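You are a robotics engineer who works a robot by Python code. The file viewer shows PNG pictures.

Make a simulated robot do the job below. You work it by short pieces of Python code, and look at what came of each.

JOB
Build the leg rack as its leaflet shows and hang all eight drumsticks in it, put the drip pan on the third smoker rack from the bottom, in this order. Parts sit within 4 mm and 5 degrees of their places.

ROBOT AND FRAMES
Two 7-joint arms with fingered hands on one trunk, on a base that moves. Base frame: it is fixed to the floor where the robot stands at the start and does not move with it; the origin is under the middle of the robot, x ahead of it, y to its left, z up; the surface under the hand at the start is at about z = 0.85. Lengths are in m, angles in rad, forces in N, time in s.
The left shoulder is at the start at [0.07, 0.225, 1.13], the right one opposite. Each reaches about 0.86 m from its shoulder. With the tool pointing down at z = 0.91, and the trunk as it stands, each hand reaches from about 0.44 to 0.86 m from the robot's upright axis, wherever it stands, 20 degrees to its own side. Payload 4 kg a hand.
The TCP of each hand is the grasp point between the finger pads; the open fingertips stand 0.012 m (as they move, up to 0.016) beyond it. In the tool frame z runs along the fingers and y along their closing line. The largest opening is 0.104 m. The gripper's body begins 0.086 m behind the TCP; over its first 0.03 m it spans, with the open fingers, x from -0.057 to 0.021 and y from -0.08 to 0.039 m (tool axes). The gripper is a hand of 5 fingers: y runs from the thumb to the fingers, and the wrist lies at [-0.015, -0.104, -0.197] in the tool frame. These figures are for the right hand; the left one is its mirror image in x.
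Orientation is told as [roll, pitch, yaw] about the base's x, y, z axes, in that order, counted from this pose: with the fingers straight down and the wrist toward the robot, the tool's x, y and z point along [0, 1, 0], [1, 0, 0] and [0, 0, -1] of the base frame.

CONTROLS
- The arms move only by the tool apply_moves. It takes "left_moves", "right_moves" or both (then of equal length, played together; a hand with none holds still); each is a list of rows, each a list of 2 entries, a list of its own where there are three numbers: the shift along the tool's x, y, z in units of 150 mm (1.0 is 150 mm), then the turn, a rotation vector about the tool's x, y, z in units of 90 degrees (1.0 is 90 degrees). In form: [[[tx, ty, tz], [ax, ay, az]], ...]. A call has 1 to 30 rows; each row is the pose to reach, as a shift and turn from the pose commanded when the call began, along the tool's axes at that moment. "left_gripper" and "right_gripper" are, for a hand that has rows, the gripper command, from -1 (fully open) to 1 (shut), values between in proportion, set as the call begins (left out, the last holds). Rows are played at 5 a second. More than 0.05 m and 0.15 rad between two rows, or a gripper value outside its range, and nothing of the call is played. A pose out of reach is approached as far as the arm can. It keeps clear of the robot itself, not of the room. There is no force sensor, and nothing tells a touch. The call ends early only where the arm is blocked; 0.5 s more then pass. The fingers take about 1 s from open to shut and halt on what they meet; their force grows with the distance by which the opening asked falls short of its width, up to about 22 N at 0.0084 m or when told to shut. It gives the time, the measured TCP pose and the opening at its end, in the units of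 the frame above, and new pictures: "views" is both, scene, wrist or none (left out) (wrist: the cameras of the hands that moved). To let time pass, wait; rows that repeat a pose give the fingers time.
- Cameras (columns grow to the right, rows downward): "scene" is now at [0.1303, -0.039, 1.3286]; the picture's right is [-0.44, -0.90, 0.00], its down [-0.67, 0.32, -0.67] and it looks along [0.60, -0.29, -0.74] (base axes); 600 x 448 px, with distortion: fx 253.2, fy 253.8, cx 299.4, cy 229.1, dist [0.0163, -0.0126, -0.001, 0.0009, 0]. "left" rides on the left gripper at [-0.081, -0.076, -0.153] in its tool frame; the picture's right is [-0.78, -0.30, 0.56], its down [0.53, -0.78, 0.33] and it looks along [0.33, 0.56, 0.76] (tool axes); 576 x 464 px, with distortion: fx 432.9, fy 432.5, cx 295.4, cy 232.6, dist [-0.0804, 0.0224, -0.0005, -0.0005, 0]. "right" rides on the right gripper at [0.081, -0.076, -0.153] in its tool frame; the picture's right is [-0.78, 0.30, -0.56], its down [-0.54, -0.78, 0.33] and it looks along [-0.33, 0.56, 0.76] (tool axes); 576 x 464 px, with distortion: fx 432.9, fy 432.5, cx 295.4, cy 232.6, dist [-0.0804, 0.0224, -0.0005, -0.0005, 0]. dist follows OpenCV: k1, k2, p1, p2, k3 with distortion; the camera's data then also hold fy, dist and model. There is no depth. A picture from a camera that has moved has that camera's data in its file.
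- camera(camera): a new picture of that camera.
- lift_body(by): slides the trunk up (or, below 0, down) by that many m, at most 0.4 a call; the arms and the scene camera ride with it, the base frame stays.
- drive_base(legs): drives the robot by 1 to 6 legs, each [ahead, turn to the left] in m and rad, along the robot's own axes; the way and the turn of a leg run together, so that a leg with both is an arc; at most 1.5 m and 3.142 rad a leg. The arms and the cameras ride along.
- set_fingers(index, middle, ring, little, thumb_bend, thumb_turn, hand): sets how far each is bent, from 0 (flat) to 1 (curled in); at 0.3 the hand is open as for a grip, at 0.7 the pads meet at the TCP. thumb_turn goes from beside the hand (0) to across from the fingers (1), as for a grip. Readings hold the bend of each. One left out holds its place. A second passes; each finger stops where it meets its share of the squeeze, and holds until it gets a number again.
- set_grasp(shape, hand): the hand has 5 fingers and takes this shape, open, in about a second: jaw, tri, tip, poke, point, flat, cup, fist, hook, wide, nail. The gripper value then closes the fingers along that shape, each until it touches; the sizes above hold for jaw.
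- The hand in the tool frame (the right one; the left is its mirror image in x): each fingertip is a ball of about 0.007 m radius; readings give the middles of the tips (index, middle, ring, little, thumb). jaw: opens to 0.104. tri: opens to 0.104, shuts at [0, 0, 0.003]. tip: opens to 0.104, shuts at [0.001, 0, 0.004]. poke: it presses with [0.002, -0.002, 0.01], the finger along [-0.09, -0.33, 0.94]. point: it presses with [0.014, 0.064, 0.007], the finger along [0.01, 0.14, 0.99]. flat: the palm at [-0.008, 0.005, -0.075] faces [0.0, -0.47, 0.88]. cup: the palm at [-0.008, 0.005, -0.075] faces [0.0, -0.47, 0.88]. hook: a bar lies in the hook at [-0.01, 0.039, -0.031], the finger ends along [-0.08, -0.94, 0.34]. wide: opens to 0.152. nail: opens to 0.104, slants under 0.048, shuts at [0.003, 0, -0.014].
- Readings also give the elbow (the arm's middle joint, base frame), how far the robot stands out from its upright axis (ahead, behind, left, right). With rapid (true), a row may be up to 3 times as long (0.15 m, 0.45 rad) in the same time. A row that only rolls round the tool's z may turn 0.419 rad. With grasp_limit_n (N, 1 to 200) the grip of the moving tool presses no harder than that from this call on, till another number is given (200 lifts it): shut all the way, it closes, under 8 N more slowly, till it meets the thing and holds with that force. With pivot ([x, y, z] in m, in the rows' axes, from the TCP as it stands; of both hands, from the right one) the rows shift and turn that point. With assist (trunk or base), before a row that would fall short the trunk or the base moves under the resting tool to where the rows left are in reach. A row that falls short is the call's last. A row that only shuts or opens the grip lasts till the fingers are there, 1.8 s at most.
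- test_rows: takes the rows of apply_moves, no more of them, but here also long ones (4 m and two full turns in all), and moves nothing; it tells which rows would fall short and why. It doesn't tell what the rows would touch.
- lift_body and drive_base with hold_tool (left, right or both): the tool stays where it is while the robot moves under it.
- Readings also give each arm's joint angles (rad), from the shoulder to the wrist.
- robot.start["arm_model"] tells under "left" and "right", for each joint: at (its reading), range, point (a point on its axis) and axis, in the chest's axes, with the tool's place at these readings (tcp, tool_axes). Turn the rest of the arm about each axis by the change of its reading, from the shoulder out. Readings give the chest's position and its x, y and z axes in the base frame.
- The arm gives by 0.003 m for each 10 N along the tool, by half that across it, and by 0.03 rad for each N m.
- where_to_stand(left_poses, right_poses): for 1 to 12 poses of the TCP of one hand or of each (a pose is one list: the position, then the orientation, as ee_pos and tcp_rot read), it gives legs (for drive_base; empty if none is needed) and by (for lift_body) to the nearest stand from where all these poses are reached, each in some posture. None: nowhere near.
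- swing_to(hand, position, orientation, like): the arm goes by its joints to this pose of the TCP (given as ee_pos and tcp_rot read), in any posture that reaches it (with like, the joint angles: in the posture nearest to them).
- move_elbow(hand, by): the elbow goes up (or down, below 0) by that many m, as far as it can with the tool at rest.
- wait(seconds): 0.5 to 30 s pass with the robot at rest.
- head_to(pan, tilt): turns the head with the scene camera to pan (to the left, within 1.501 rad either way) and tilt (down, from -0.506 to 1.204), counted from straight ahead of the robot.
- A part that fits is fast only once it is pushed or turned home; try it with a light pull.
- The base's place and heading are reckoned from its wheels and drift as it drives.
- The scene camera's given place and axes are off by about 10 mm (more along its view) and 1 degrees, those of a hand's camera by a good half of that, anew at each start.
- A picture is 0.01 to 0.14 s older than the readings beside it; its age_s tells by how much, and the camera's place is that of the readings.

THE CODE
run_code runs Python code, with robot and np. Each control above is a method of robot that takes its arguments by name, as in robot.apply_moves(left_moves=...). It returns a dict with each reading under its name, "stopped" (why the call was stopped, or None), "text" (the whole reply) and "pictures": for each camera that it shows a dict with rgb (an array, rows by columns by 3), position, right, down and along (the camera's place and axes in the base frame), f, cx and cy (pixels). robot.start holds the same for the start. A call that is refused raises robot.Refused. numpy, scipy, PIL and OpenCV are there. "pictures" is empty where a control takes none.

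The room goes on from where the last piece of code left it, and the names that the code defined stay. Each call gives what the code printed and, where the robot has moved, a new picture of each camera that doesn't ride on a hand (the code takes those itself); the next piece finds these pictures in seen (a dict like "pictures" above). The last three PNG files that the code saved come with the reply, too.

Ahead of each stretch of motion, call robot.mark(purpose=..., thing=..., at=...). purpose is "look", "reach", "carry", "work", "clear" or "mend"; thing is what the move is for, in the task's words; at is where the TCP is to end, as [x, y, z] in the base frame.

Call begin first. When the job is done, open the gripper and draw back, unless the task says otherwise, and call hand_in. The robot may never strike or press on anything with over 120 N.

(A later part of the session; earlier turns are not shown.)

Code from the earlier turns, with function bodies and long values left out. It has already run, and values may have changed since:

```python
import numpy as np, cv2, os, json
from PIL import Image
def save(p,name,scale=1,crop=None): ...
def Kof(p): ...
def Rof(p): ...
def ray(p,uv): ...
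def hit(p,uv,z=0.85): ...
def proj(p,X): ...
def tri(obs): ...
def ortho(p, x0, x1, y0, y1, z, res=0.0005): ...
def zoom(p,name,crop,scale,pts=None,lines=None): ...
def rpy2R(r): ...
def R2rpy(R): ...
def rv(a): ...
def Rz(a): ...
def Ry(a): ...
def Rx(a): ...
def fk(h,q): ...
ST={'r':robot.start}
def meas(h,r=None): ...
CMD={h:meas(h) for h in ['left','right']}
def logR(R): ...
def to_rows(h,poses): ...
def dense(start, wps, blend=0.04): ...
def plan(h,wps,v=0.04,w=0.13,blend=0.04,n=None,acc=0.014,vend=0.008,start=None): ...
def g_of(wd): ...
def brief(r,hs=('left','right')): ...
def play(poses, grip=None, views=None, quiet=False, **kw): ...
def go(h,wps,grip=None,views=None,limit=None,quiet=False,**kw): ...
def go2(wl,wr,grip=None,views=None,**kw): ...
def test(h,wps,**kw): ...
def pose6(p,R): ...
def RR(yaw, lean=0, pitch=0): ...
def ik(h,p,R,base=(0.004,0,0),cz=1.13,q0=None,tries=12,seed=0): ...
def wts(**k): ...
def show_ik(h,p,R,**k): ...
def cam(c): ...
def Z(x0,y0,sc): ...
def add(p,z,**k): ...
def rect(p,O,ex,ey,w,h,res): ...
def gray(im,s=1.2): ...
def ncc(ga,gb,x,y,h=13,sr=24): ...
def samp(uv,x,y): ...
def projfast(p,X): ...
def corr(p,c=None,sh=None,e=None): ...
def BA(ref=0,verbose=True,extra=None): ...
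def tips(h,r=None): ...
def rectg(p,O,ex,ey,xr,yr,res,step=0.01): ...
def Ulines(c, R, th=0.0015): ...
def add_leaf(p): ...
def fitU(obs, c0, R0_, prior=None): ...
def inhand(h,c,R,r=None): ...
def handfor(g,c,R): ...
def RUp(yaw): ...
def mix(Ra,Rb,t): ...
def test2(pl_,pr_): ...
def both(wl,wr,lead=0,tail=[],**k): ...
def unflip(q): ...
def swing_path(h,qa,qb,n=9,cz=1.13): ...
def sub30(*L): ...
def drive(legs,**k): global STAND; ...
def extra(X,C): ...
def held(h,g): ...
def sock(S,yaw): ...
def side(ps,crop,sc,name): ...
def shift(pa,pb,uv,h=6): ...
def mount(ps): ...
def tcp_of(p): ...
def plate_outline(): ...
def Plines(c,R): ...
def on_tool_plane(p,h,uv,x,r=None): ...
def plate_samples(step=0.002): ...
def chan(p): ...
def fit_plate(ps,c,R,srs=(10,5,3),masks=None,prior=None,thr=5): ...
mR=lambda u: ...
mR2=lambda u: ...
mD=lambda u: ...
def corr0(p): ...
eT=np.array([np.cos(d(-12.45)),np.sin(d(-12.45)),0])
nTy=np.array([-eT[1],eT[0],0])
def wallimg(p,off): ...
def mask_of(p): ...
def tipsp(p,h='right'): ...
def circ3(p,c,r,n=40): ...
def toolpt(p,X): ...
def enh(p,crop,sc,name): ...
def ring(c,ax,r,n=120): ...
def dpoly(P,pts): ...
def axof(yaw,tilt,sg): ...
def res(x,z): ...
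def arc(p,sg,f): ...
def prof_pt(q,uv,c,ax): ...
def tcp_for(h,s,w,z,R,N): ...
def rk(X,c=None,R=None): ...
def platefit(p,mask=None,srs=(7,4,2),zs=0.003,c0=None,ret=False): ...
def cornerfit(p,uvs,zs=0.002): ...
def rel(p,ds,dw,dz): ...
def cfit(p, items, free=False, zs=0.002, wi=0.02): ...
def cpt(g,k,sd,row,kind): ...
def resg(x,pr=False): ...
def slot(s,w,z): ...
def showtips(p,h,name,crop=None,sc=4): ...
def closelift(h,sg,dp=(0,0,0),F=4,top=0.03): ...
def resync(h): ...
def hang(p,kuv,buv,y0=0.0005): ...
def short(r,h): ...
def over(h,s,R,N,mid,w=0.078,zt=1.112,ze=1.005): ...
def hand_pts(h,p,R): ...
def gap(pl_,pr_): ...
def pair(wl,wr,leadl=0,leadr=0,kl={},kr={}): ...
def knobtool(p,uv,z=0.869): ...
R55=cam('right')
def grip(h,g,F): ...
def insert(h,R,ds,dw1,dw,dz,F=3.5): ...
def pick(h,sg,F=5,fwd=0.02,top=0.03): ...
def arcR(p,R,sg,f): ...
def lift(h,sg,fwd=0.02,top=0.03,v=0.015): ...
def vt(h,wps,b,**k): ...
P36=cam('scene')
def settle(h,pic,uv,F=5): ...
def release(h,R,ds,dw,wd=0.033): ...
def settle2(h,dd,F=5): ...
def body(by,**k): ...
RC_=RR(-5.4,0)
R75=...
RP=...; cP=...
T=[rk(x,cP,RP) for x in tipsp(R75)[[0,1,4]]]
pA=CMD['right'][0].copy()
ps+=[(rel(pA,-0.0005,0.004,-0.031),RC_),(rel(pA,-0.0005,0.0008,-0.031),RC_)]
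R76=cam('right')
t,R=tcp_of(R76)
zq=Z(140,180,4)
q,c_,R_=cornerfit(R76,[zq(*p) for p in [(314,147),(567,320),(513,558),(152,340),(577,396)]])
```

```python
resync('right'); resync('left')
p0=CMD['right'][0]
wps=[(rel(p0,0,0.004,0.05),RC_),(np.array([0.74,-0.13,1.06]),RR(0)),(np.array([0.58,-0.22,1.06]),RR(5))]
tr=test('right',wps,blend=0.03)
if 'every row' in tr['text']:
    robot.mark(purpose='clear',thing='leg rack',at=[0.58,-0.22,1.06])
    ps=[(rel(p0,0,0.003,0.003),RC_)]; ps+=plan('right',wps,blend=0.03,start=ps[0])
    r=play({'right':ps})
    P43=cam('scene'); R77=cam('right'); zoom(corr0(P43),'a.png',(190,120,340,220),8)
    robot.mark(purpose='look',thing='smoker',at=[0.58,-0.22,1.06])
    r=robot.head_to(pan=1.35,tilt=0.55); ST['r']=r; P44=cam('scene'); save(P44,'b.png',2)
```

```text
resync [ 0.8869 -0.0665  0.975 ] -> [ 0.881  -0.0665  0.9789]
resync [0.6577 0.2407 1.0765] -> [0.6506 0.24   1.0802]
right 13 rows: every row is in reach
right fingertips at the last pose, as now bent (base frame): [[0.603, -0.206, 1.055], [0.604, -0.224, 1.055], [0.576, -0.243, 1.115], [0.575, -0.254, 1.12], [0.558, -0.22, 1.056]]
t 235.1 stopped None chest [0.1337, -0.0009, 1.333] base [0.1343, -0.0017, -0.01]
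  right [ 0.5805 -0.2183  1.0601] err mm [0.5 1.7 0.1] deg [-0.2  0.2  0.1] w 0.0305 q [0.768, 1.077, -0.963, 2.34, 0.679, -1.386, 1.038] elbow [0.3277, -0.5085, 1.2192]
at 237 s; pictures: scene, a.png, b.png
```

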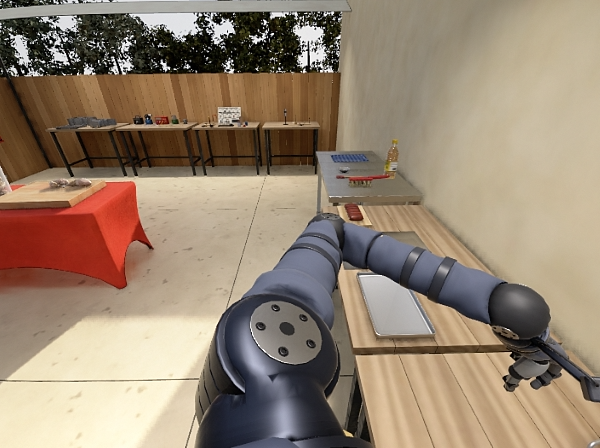

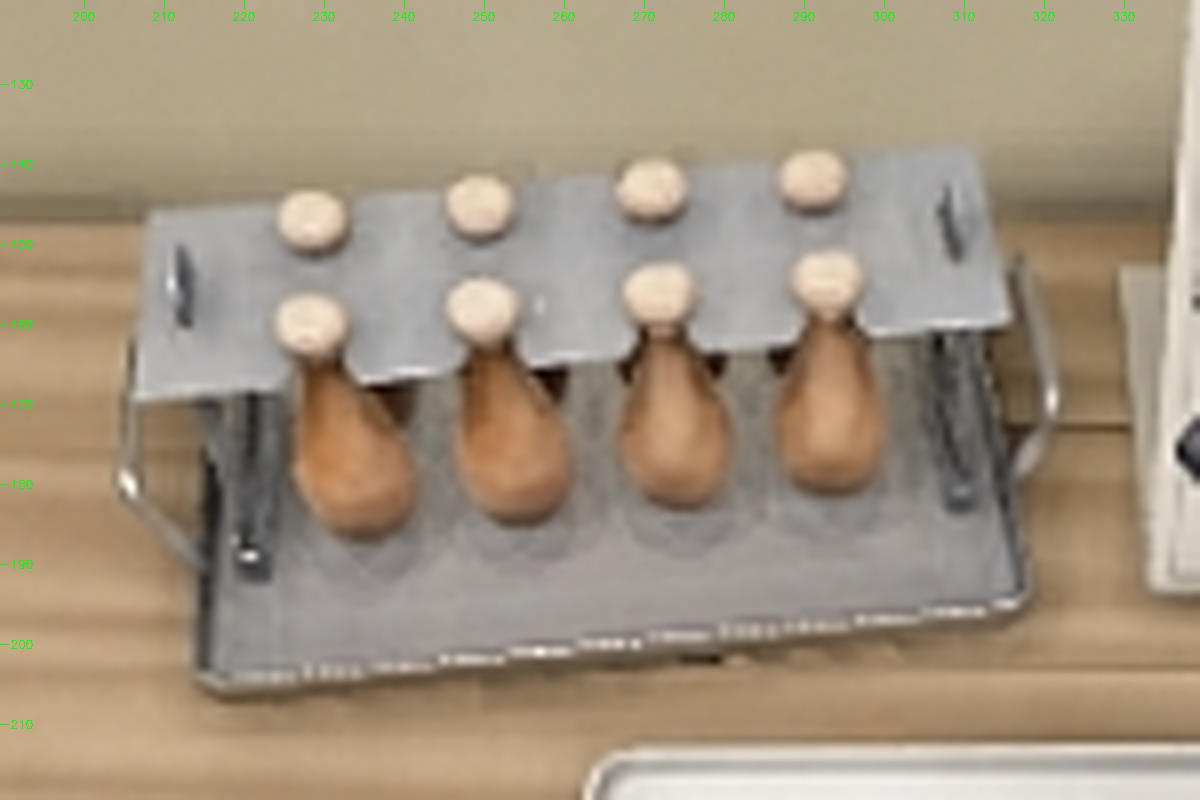

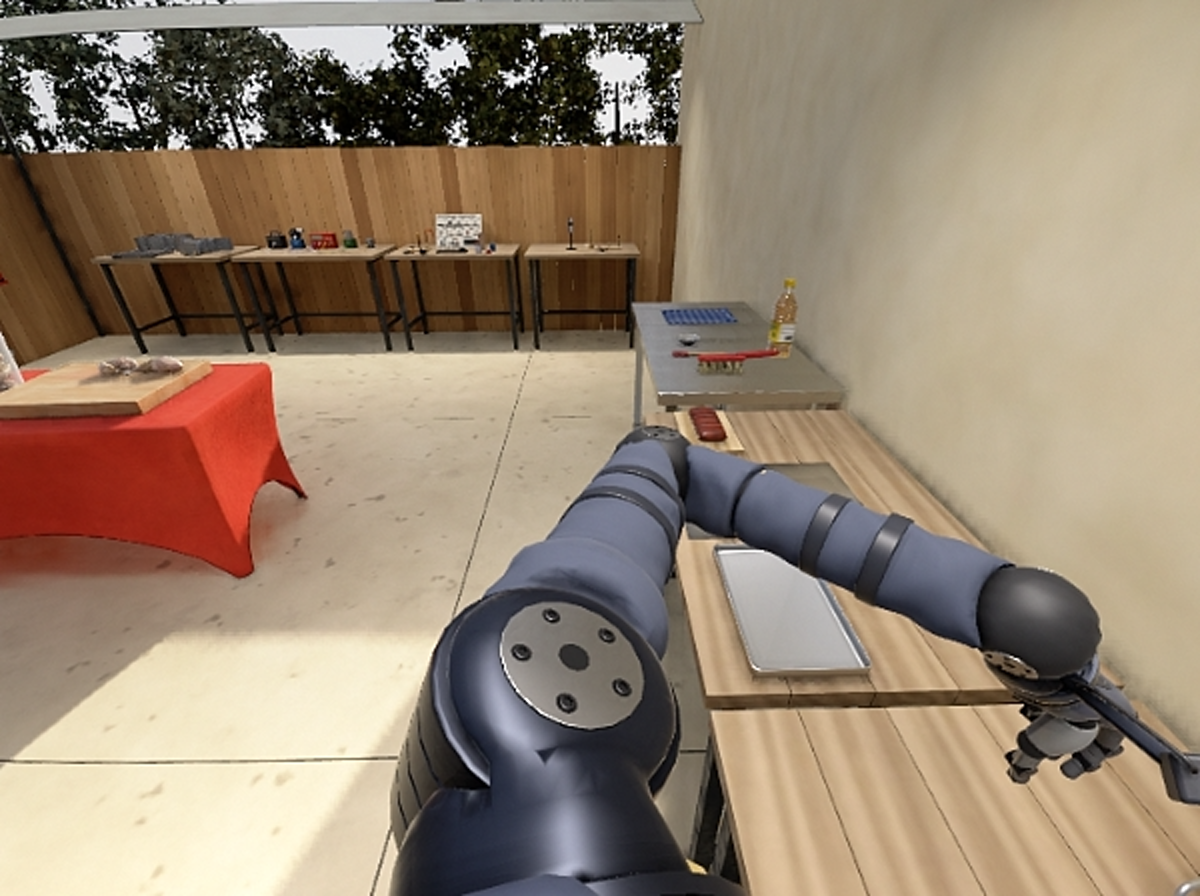

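```python
r=robot.head_to(pan=-1.49,tilt=0.45); ST['r']=r; P45=cam('scene'); save(P45,'a.png',2)
```

```text
at 240 s; pictures: scene, a.png
```

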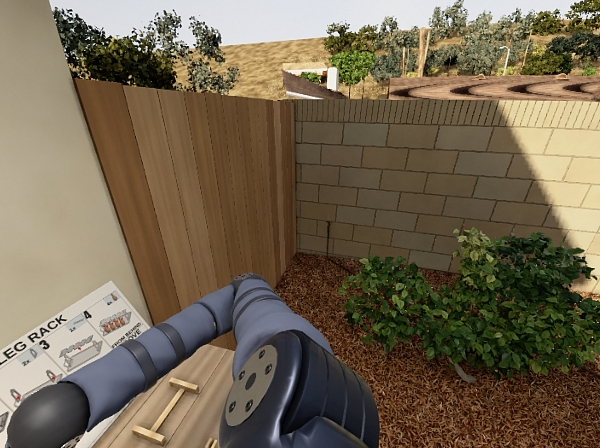

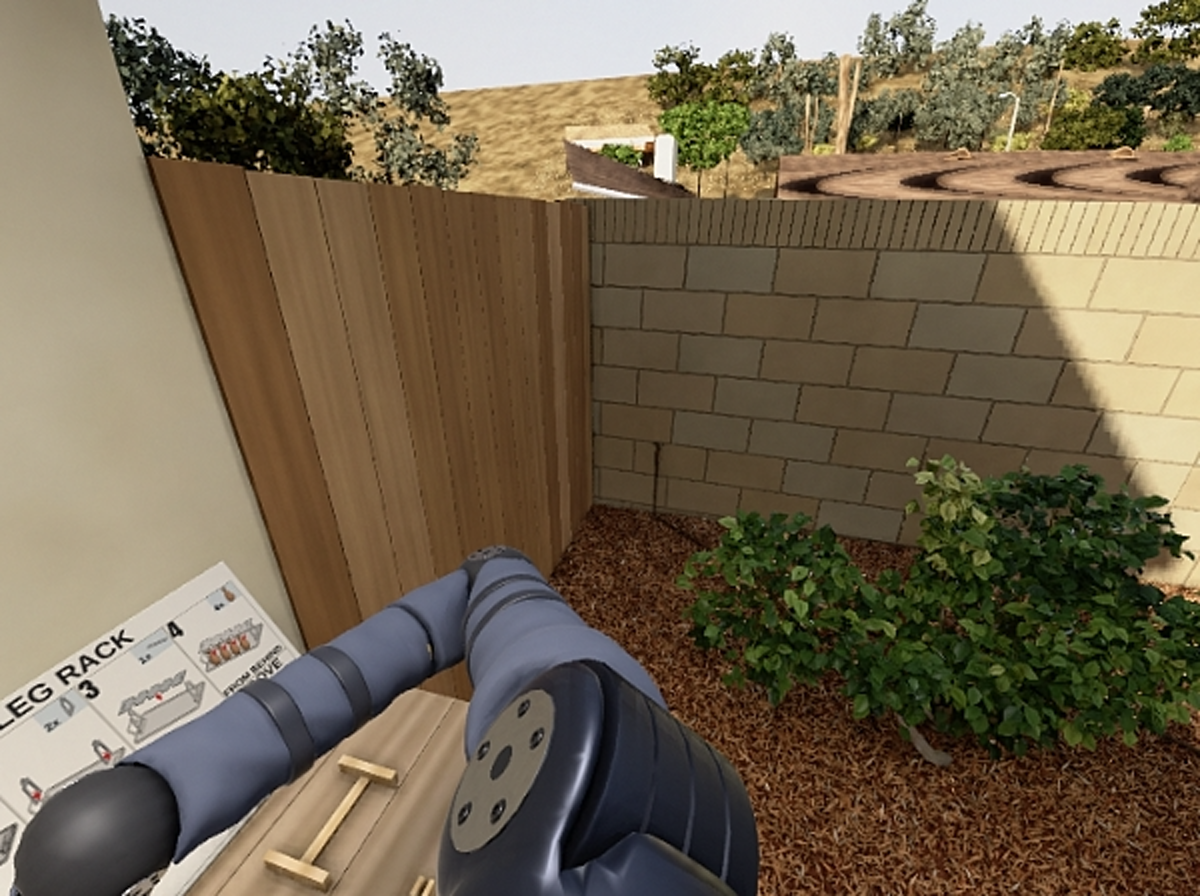

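```python
zoom(corr0(P44),'a.png',(325,190,465,360),7)
zoom(corr0(P43),'b.png',(0,200,130,340),8)
q=corr0(P44); z2=Z(0,0,2)
for nm,uv,z in (('red near leg',(240,577),0),('red right leg',(306,498),0),('table2 near-front',(710,708),0.851),('table2 far-front',(645,412),0.851),('table2 far-back',(845,411),0.851),('far tables',(520,350),0)):
    print(nm,hit(q,z2(*uv),z))
```

```text
red near leg [-0.9506  2.0589  0.    ]
red right leg [-0.8202  2.6436  0.    ]
table2 near-front [0.4651 0.499  0.851 ]
table2 far-front [0.6896 1.5007 0.851 ]
table2 far-back [1.3095 1.3431 0.851 ]
far tables [0.5521 4.816  0.    ]
at 240 s; pictures: a.png, b.png
```

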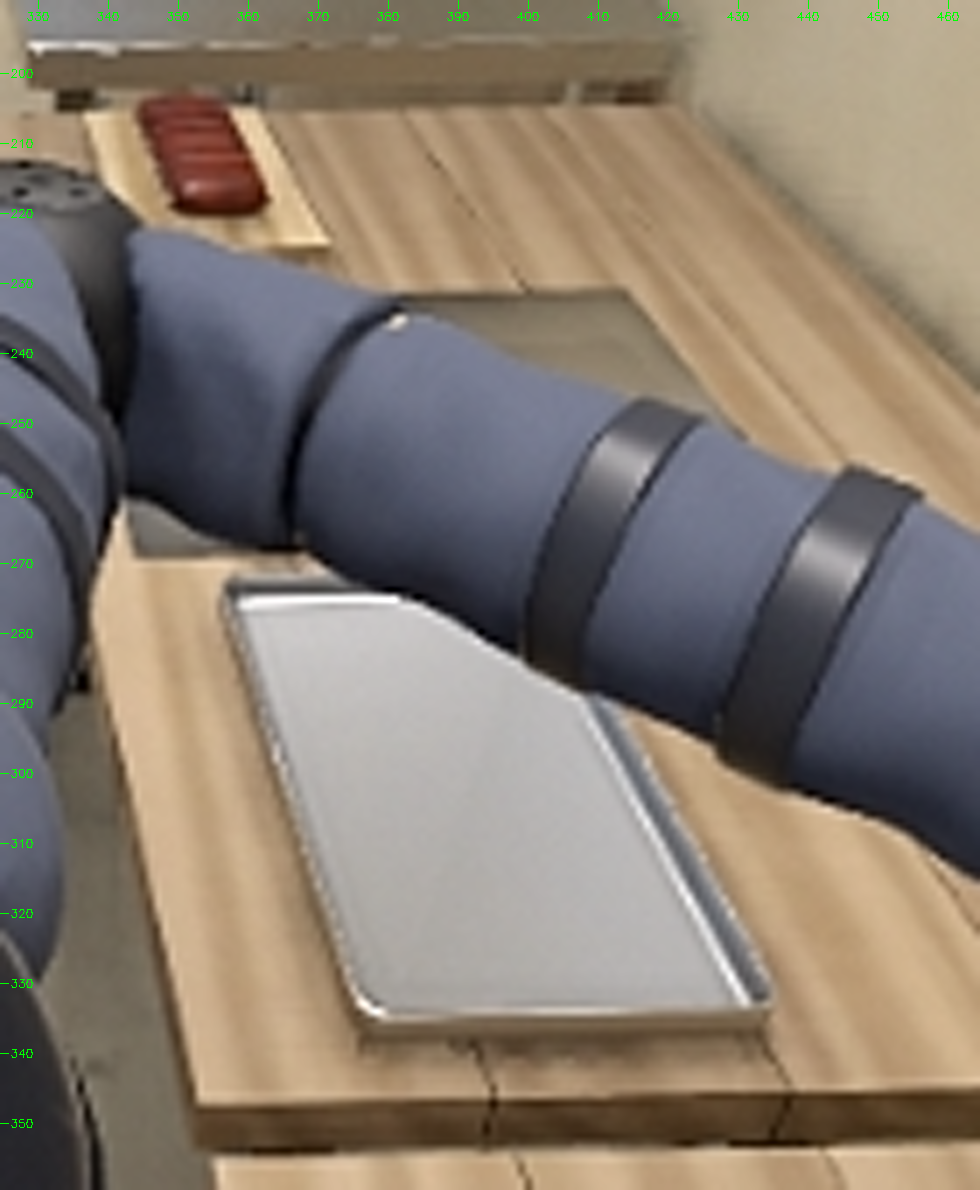

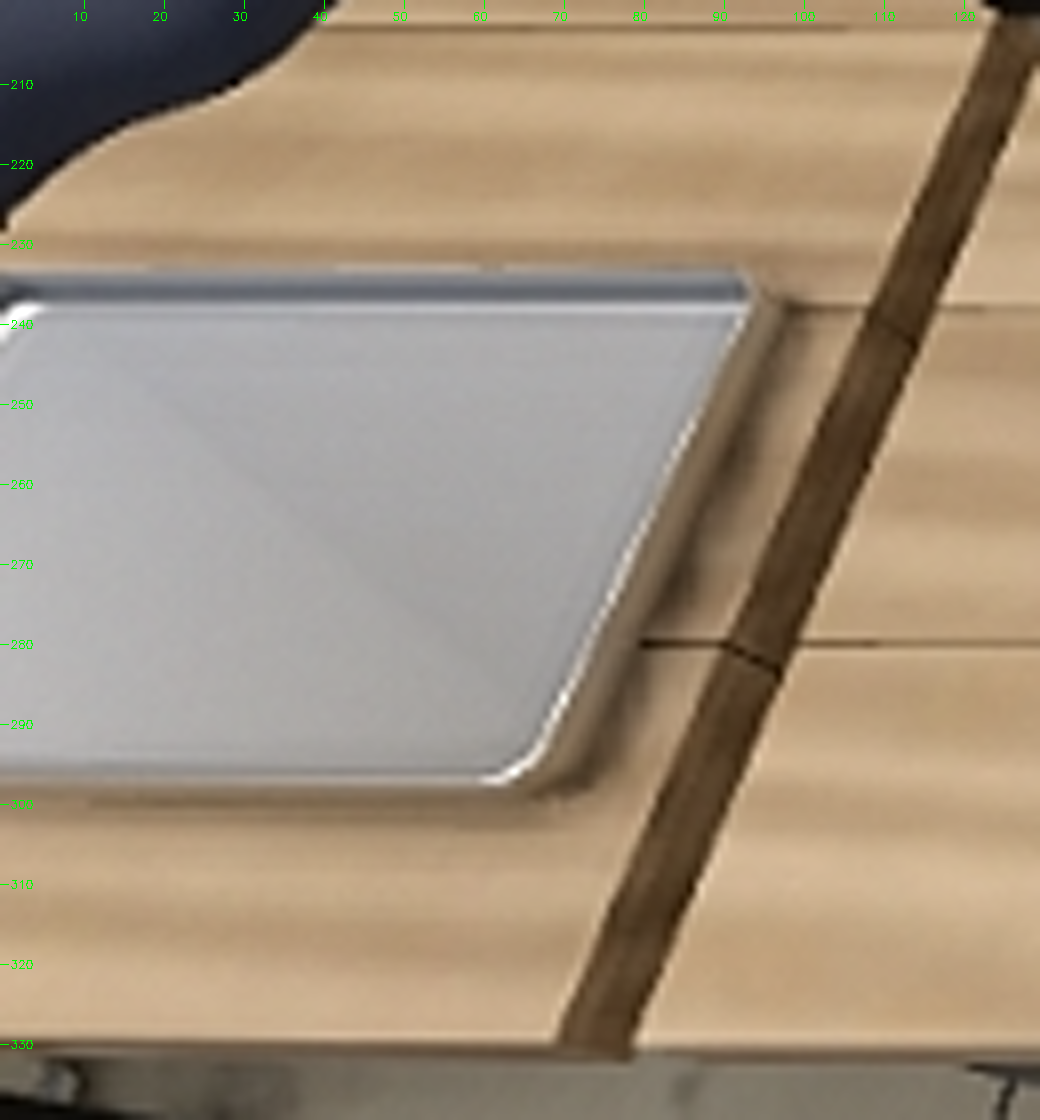

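```python
robot.mark(purpose='look',thing='smoker',at=[0.3,0.4,1.06])
r=drive([[-0.135,0.0],[0.0,1.75]])
r=robot.head_to(pan=1.3,tilt=0.35); ST['r']=r; P46=cam('scene'); save(P46,'a.png',2); brief(r)
```

```text
t 245.8 stopped None chest [0.0016, -0.0003, 1.3337] base [0.0048, -0.0011, 1.75]
  left [-0.3346  0.4608  1.0815] err mm [-4.9  0.3  1.3] deg [-0.1  0.1  0.1] w 0.0331 q [1.187, 1.108, -1.304, 2.128, 0.827, -1.262, 1.084] elbow [-0.5422, 0.1283, 1.2743]
  right [0.1312 0.4799 1.0592] err mm [-4.2  2.2 -0.8] deg [-0.2 -0.1  0.2] w 0.0305 q [0.766, 1.077, -0.963, 2.34, 0.677, -1.384, 1.038] elbow [0.4646, 0.2852, 1.2174]
[]
t 248.6 stopped None chest [0.0012, -0.0004, 1.3337] base [0.0048, -0.0011, 1.75]
  left [-0.3345  0.461   1.0814] err mm [-4.8  0.5  1.2] deg [-0.1  0.1 -0. ] w 0.0331 q [1.187, 1.108, -1.304, 2.128, 0.827, -1.262, 1.084] elbow [-0.5422, 0.1283, 1.2743]
  right [0.1313 0.4797 1.0592] err mm [-4.1  2.  -0.8] deg [-0.2 -0.1  0.1] w 0.0305 q [0.766, 1.077, -0.963, 2.34, 0.677, -1.384, 1.038] elbow [0.4658, 0.284, 1.217]
at 249 s; pictures: scene, a.png
```

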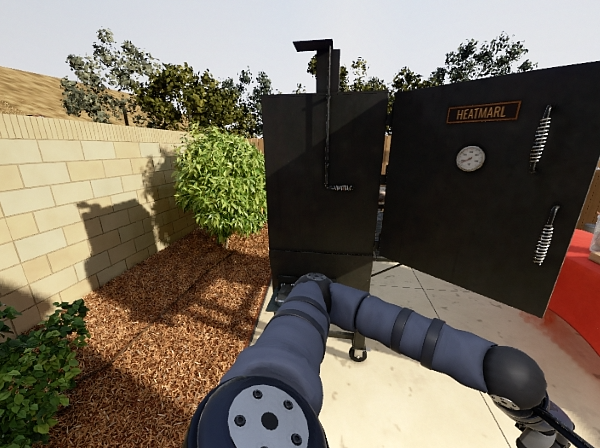

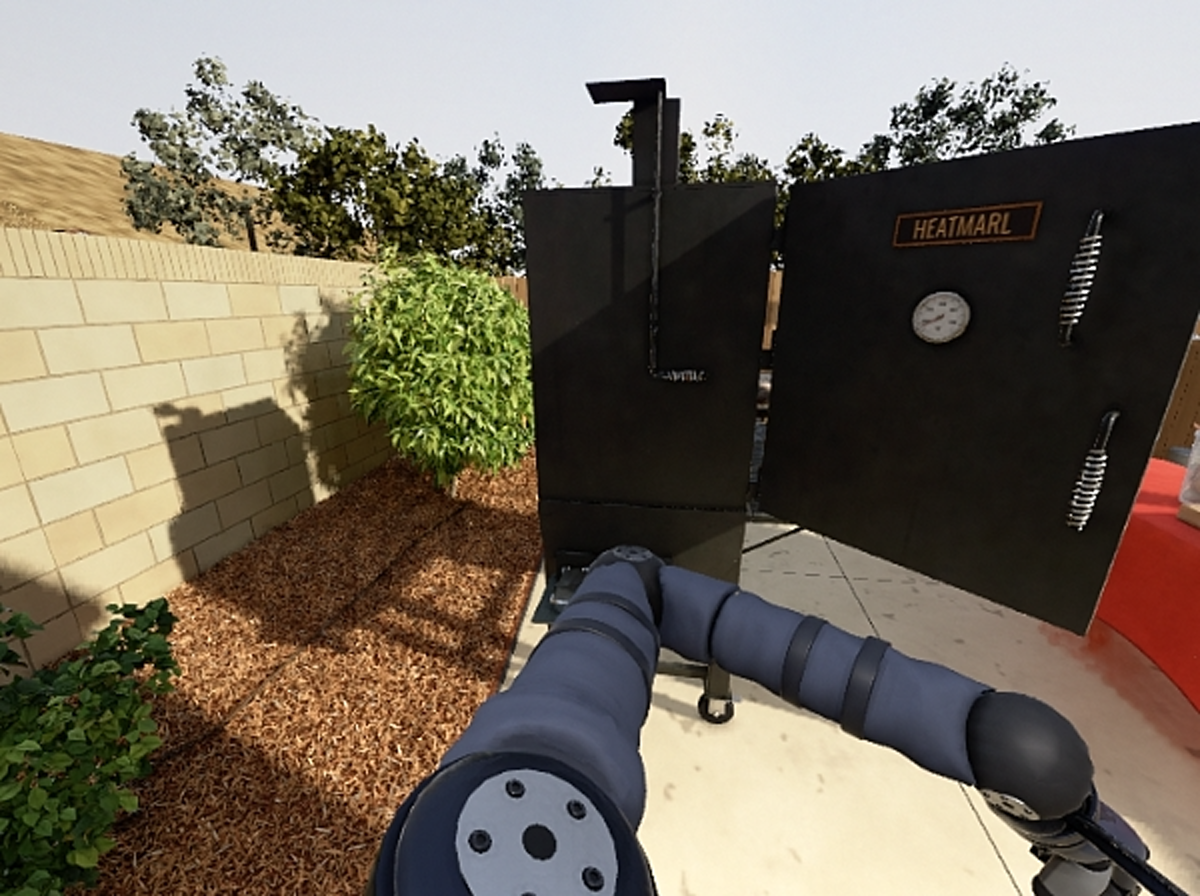

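```python
q=corr0(P46); z2=Z(0,0,2); o=np.array(q['position']); print(o)
W=hit(q,z2(716,723),0); print('wheel',W,W@eT,W@nTy)
def hitpl(q,uv,n,dd):
    r_=ray(q,uv); o=np.array(q['position']); return o+r_*(dd-n@o)/(n@r_)
def TT(X): return np.round([X@eT,X@nTy,X[2]],3)
ds=W@eT+0.03
for nm,uv in (('top back',(525,191)),('top front',(775,181)),('mid back',(538,500)),('mid front',(745,510)),('door hinge top',(790,183)),('door hinge bot',(760,510))):
    print(nm,TT(hitpl(q,z2(*uv),eT,ds)))
zb=hitpl(q,z2(760,510),eT,ds)[2]; zt=hitpl(q,z2(790,183),eT,ds)[2]
print('door free bottom',TT(hit(q,z2(1088,633),zb)),'top pt',TT(hit(q,z2(1199,123),zt)))
print('patio edge',TT(hit(q,z2(500,690),0)),TT(hit(q,z2(545,560),0)))
print('red',TT(hit(q,z2(1199,715),0)),TT(hit(q,z2(1100,620),0)))
print('red from P44',TT(hit(corr0(P44),z2(240,577),0)),TT(hit(corr0(P44),z2(306,498),0)))
q=corr0(P44); z7=Z(325,190,7)
for uv in ((362,1020),(775,1008),(226,578)): print('pan',TT(hit(q,z7(*uv),0.872)))
```

```text
[-0.1017  0.0564  1.5747]
wheel [-1.5408  0.6233  0.    ] -1.6389542113313602 0.2764280824805069
top back [-1.609 -0.345  1.808]
top front [-1.609  0.307  1.811]
mid back [-1.609 -0.357  0.903]
mid front [-1.609  0.308  0.896]
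door hinge top [-1.609  0.344  1.805]
door hinge bot [-1.609  0.353  0.898]
door free bottom [-1.072  0.899  0.898] top pt [-1.146  0.872  1.805]
patio edge [-1.71  -0.587  0.   ] [-2.744 -0.63   0.   ]
red [-1.858  2.103  0.   ] [-2.457  2.179  0.   ]
red from P44 [-1.372  1.806  0.   ] [-1.371  2.405  0.   ]
pan [0.421 0.633 0.872]
pan [0.605 0.635 0.872]
pan [0.425 0.931 0.872]
at 249 s; pictures: none, as the robot has not moved
```

```python
r=robot.head_to(pan=0.1,tilt=0.5); ST['r']=r; P47=cam('scene'); save(P47,'a.png',2)
```

```text
at 250 s; pictures: scene, a.png
```

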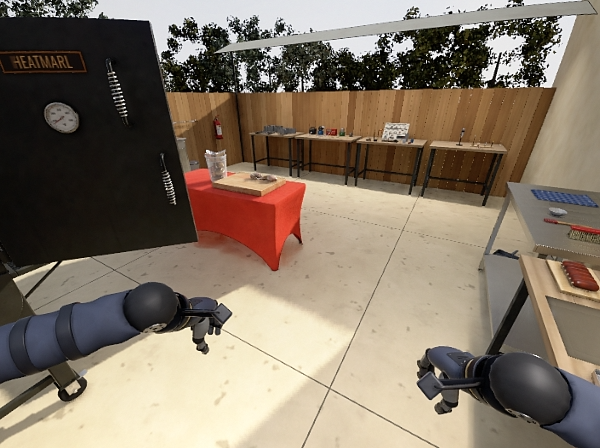

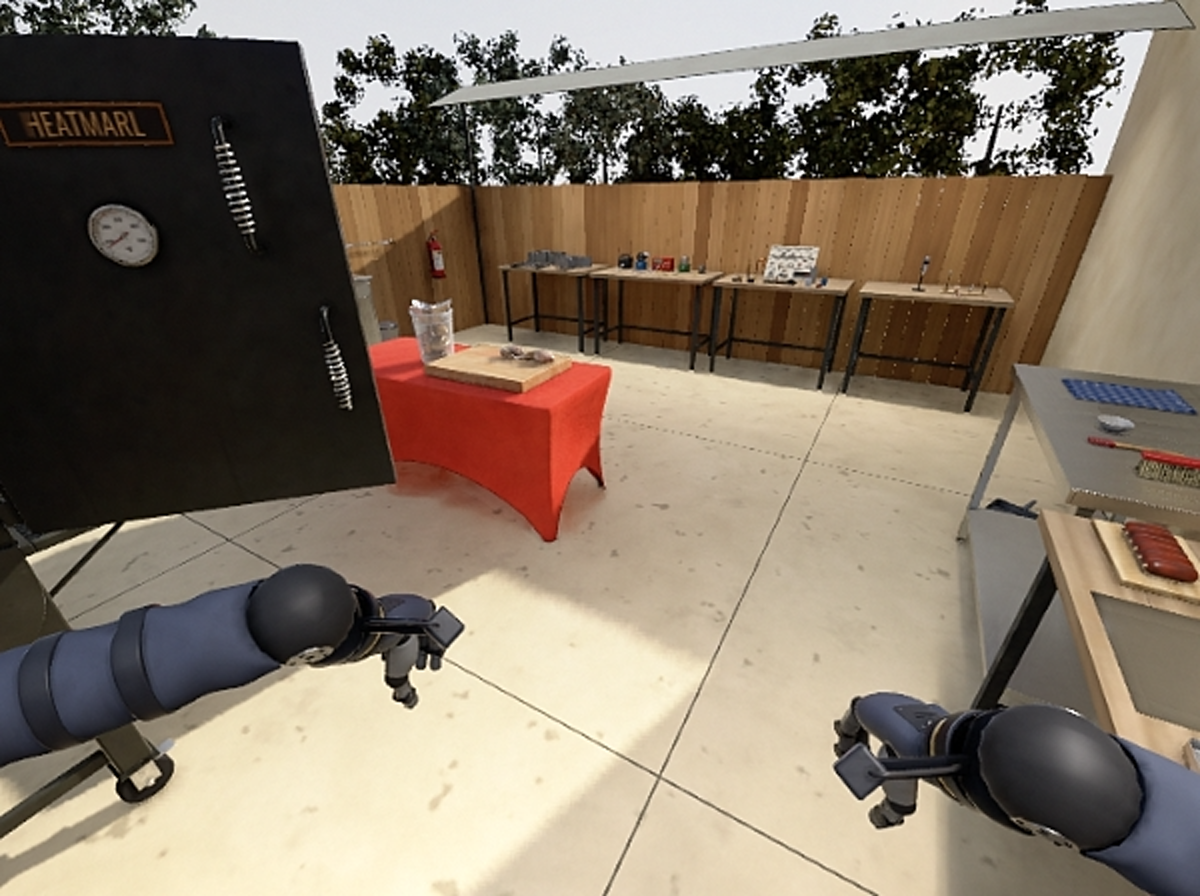

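```python
q=corr0(P47); q2=corr0(P46)
Xd,e=tri([(q,z2(396,483)),(q2,z2(1088,633))]); print(TT(Xd),e); print(TT(hit(q,z2(396,483),0.898)),TT(hit(q,z2(549,541),0)),TT(hit(q,z2(145,802),0)))
robot.mark(purpose='look',thing='smoker',at=[-0.1,1.95,1.06])
r=drive([[0.0,-0.117],[1.5,0.0]])
r=robot.head_to(pan=1.49,tilt=0.35); ST['r']=r; P48=cam('scene'); save(P48,'a.png',2); brief(r)
```

```text
[-0.963  0.801  0.973] [array([-0.1, -0.3]), array([-0.1,  0.4])]
[-1.075  0.885  0.898] [-1.286  1.848  0.   ] [-1.65   0.241  0.   ]
t 258.5 stopped None chest [-0.1088, 1.4644, 1.3342] base [-0.1058, 1.4676, 1.66]
  left [-0.4     1.9559  1.0813] err mm [-2.5 -1.5  1.1] deg [-0.2  0.1 -0.2] w 0.0331 q [1.187, 1.108, -1.304, 2.126, 0.827, -1.26, 1.082] elbow [-0.6404, 1.6473, 1.2776]
  right [0.0656 1.9303 1.0602] err mm [-1.7 -2.4  0.2] deg [-0.2 -0.1 -0.2] w 0.0305 q [0.766, 1.077, -0.963, 2.342, 0.677, -1.384, 1.038] elbow [0.3806, 1.7049, 1.2162]
[]
t 260.4 stopped None chest [-0.1074, 1.4658, 1.3323] base [-0.1058, 1.4675, 1.66]
  left [-0.4001  1.9564  1.0817] err mm [-2.6 -1.   1.5] deg [-0.2  0.1 -0.2] w 0.0331 q [1.187, 1.108, -1.304, 2.126, 0.827, -1.26, 1.082] elbow [-0.6404, 1.6473, 1.2776]
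  right [0.0657 1.9308 1.0586] err mm [-1.6 -1.9 -1.4] deg [-0.2 -0.1 -0.2] w 0.0305 q [0.766, 1.077, -0.963, 2.342, 0.677, -1.384, 1.04] elbow [0.3806, 1.7049, 1.2162]
at 260 s; pictures: scene, a.png
```

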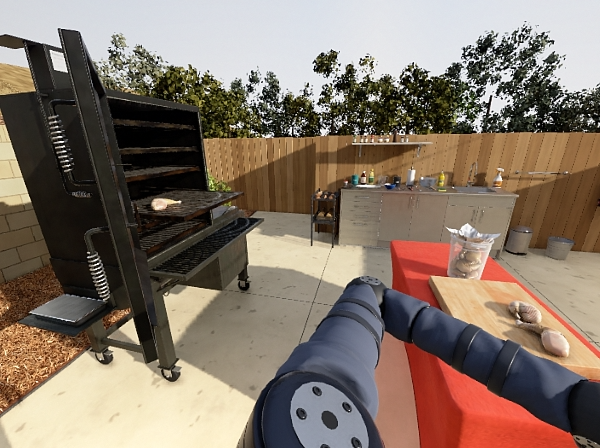

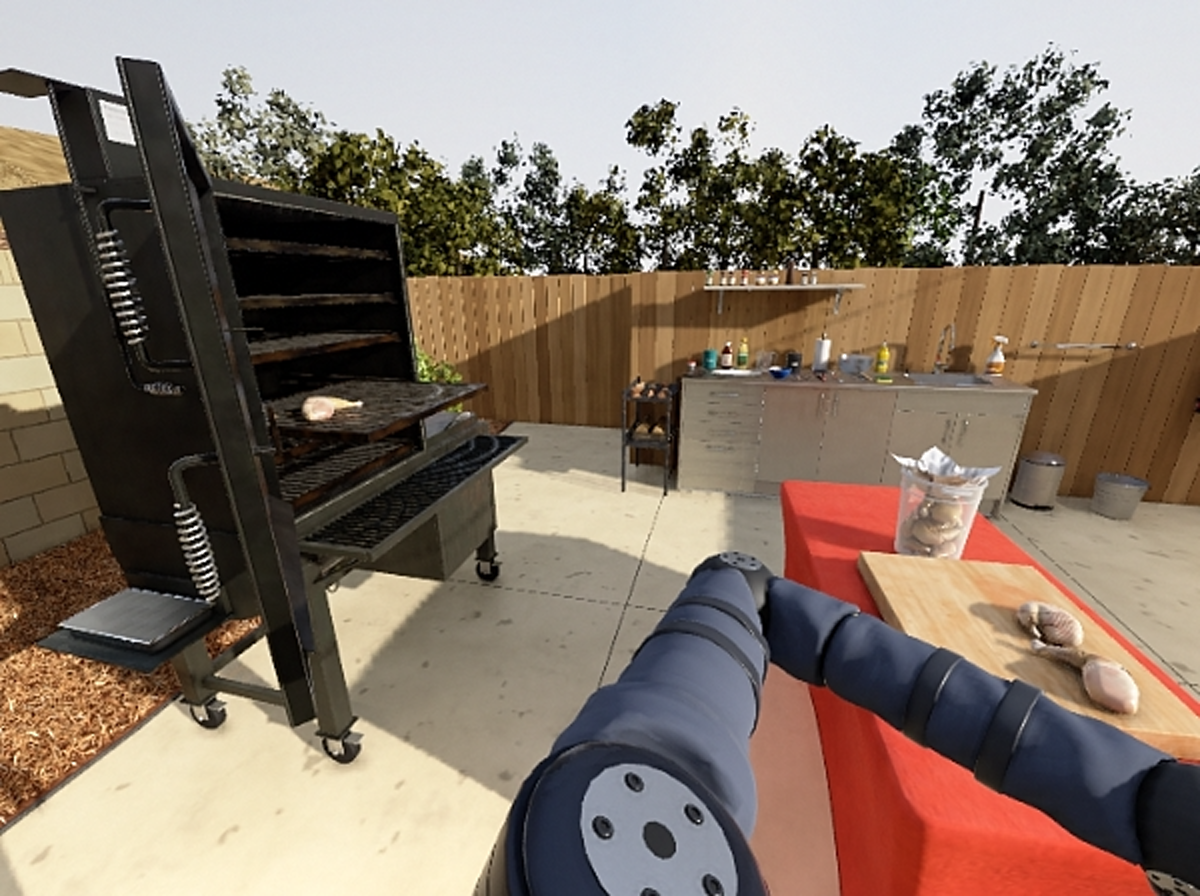

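```python
zoom(corr0(P48),'a.png',(5,275,135,350),9)
im=P48['rgb'][80:310,100:275].astype(float); im=cv2.resize(im,None,fx=5,fy=5,interpolation=cv2.INTER_CUBIC)
Image.fromarray((np.clip(im/255,0,1)**0.55*255).astype(np.uint8)).save('b.png')
zoom(corr0(P46),'c.png',(255,255,335,325),12)
```

```text
at 260 s; pictures: a.png, b.png, c.png
```

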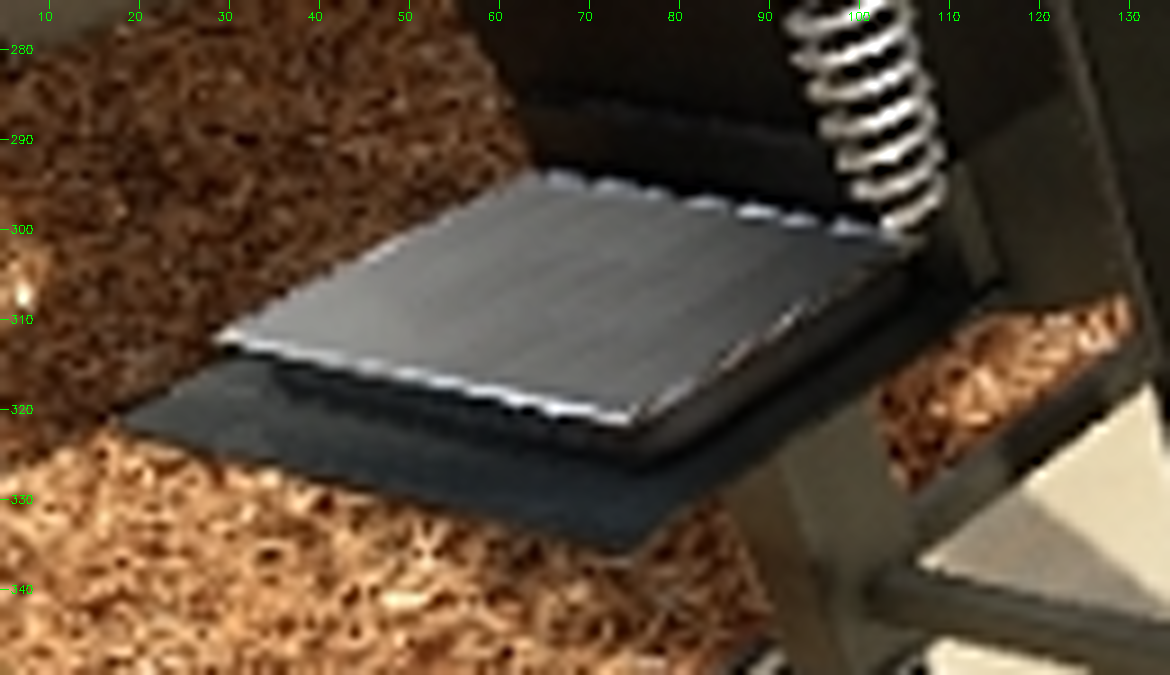

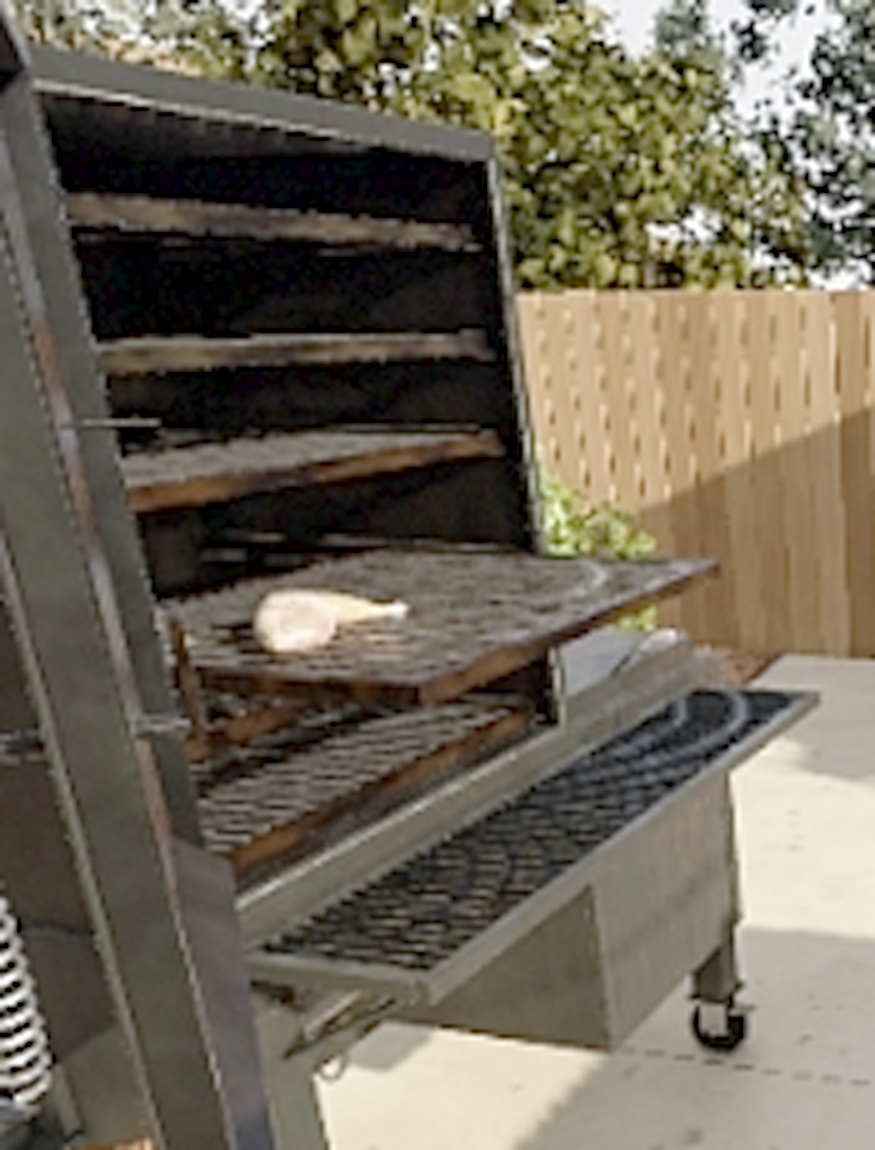

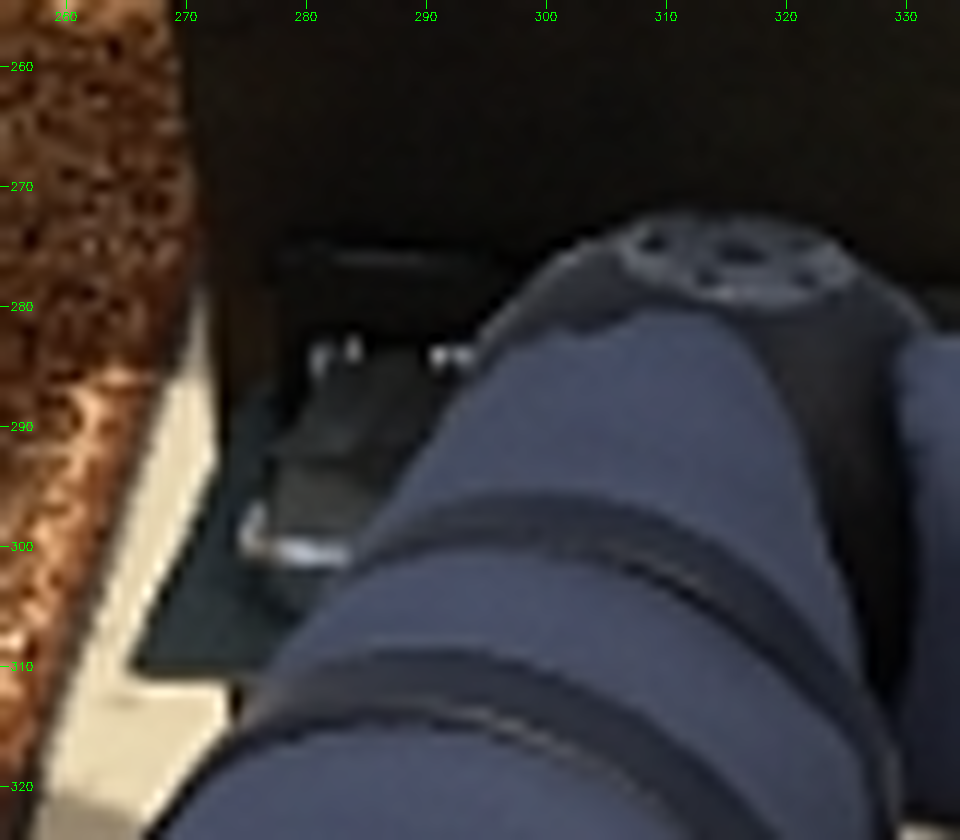

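```python
qa=corr0(P46); qb=corr0(P48); zA=Z(255,255,12); zB=Z(5,275,9); zR=Z(100,80,5)
for nm,a,b in (('shelf corner',zA(130,667),zB(110,425)),('top near-back',zA(243,550),zB(215,340)),('top far-back',zA(318,348),zB(537,172))):
    X,e=tri([(qa,a),(qb,b)]); print(nm,TT(X),e)
X,e=tri([(qa,z2(716,708)),(qb,z2(342,748))]); print('wheel',TT(X),e, TT(hit(qb,z2(342,762),0)),TT(hit(qb,z2(488,581),0)))
X,e=tri([(qa,z2(525,191)),(qb,z2(0,189))]); print('top back',TT(X),e)
for z in (0.6,):
    print([TT(hit(qb,zB(*uv),z)) for uv in ((215,340),(635,420),(925,240),(537,172))])
for bb in (0.31,):
    for nm,uv in (('r1 L',(235,865)),('r1 R',(530,718)),('r2',(200,750)),('r4 L',(135,500)),('r4 R',(500,445)),('r5 L',(105,357)),('r5 R',(490,347)),('r6 L',(70,210)),('r6 R',(478,240)),('frame TR',(493,140)),('frame BR',(562,735))):
        print(nm,TT(hitpl(qb,zR(*uv),nTy,bb)))
for z in (1.2,1.25):
    print(z,[TT(hit(qb,zR(*uv),z)) for uv in ((425,690),(717,565),(195,672),(300,625))])
```

```text
shelf corner [-1.297 -0.315  0.668] [array([-0. , -0.3]), array([-0.1,  0.4])]
top near-back [-1.335 -0.266  0.71 ] [array([-0. , -0.3]), array([-0.1,  0.3])]
top far-back [-1.521 -0.265  0.709] [array([-0. , -0.3]), array([-0. ,  0.3])]
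wheel [-1.628  0.271  0.08 ] [array([0.1, 0.3]), array([ 0. , -0.3])] [-1.634  0.249  0.   ] [-2.8    0.277  0.   ]
top back [-1.586 -0.339  1.81 ] [array([-0. , -1.2]), array([0.5, 1.2])]
[array([-1.44 , -0.486,  0.6  ]), array([-1.437, -0.113,  0.6  ]), array([-1.639, -0.107,  0.6  ]), array([-1.65 , -0.483,  0.6  ])]
r1 L [-1.617  0.31   0.993]
r1 R [-2.209  0.31   0.979]
r2 [-1.606  0.31   1.133]
r4 L [-1.598  0.31   1.4  ]
r4 R [-2.23   0.31   1.391]
r5 L [-1.602  0.31   1.537]
r5 R [-2.239  0.31   1.527]
r6 L [-1.601  0.31   1.668]
r6 R [-2.245  0.31   1.669]
frame TR [-2.315  0.31   1.803]
frame BR [-2.29   0.31   0.924]
1.2 [array([-1.652,  0.563,  1.2  ]), array([-2.349,  0.58 ,  1.2  ]), array([-1.668,  0.262,  1.2  ]), array([-1.885,  0.217,  1.2  ])]
1.25 [array([-1.502,  0.679,  1.25 ]), array([-2.106,  0.694,  1.25 ]), array([-1.516,  0.419,  1.25 ]), array([-1.704,  0.379,  1.25 ])]
at 260 s; pictures: none, as the robot has not moved
```

```python
save(P48,'a.png',5,(300,120,540,260))
save(P36,'b.png',7,(325,50,500,175))
save(R55,'c.png',3,(30,0,576,330))
```

```text
at 260 s; pictures: a.png, b.png, c.png
```

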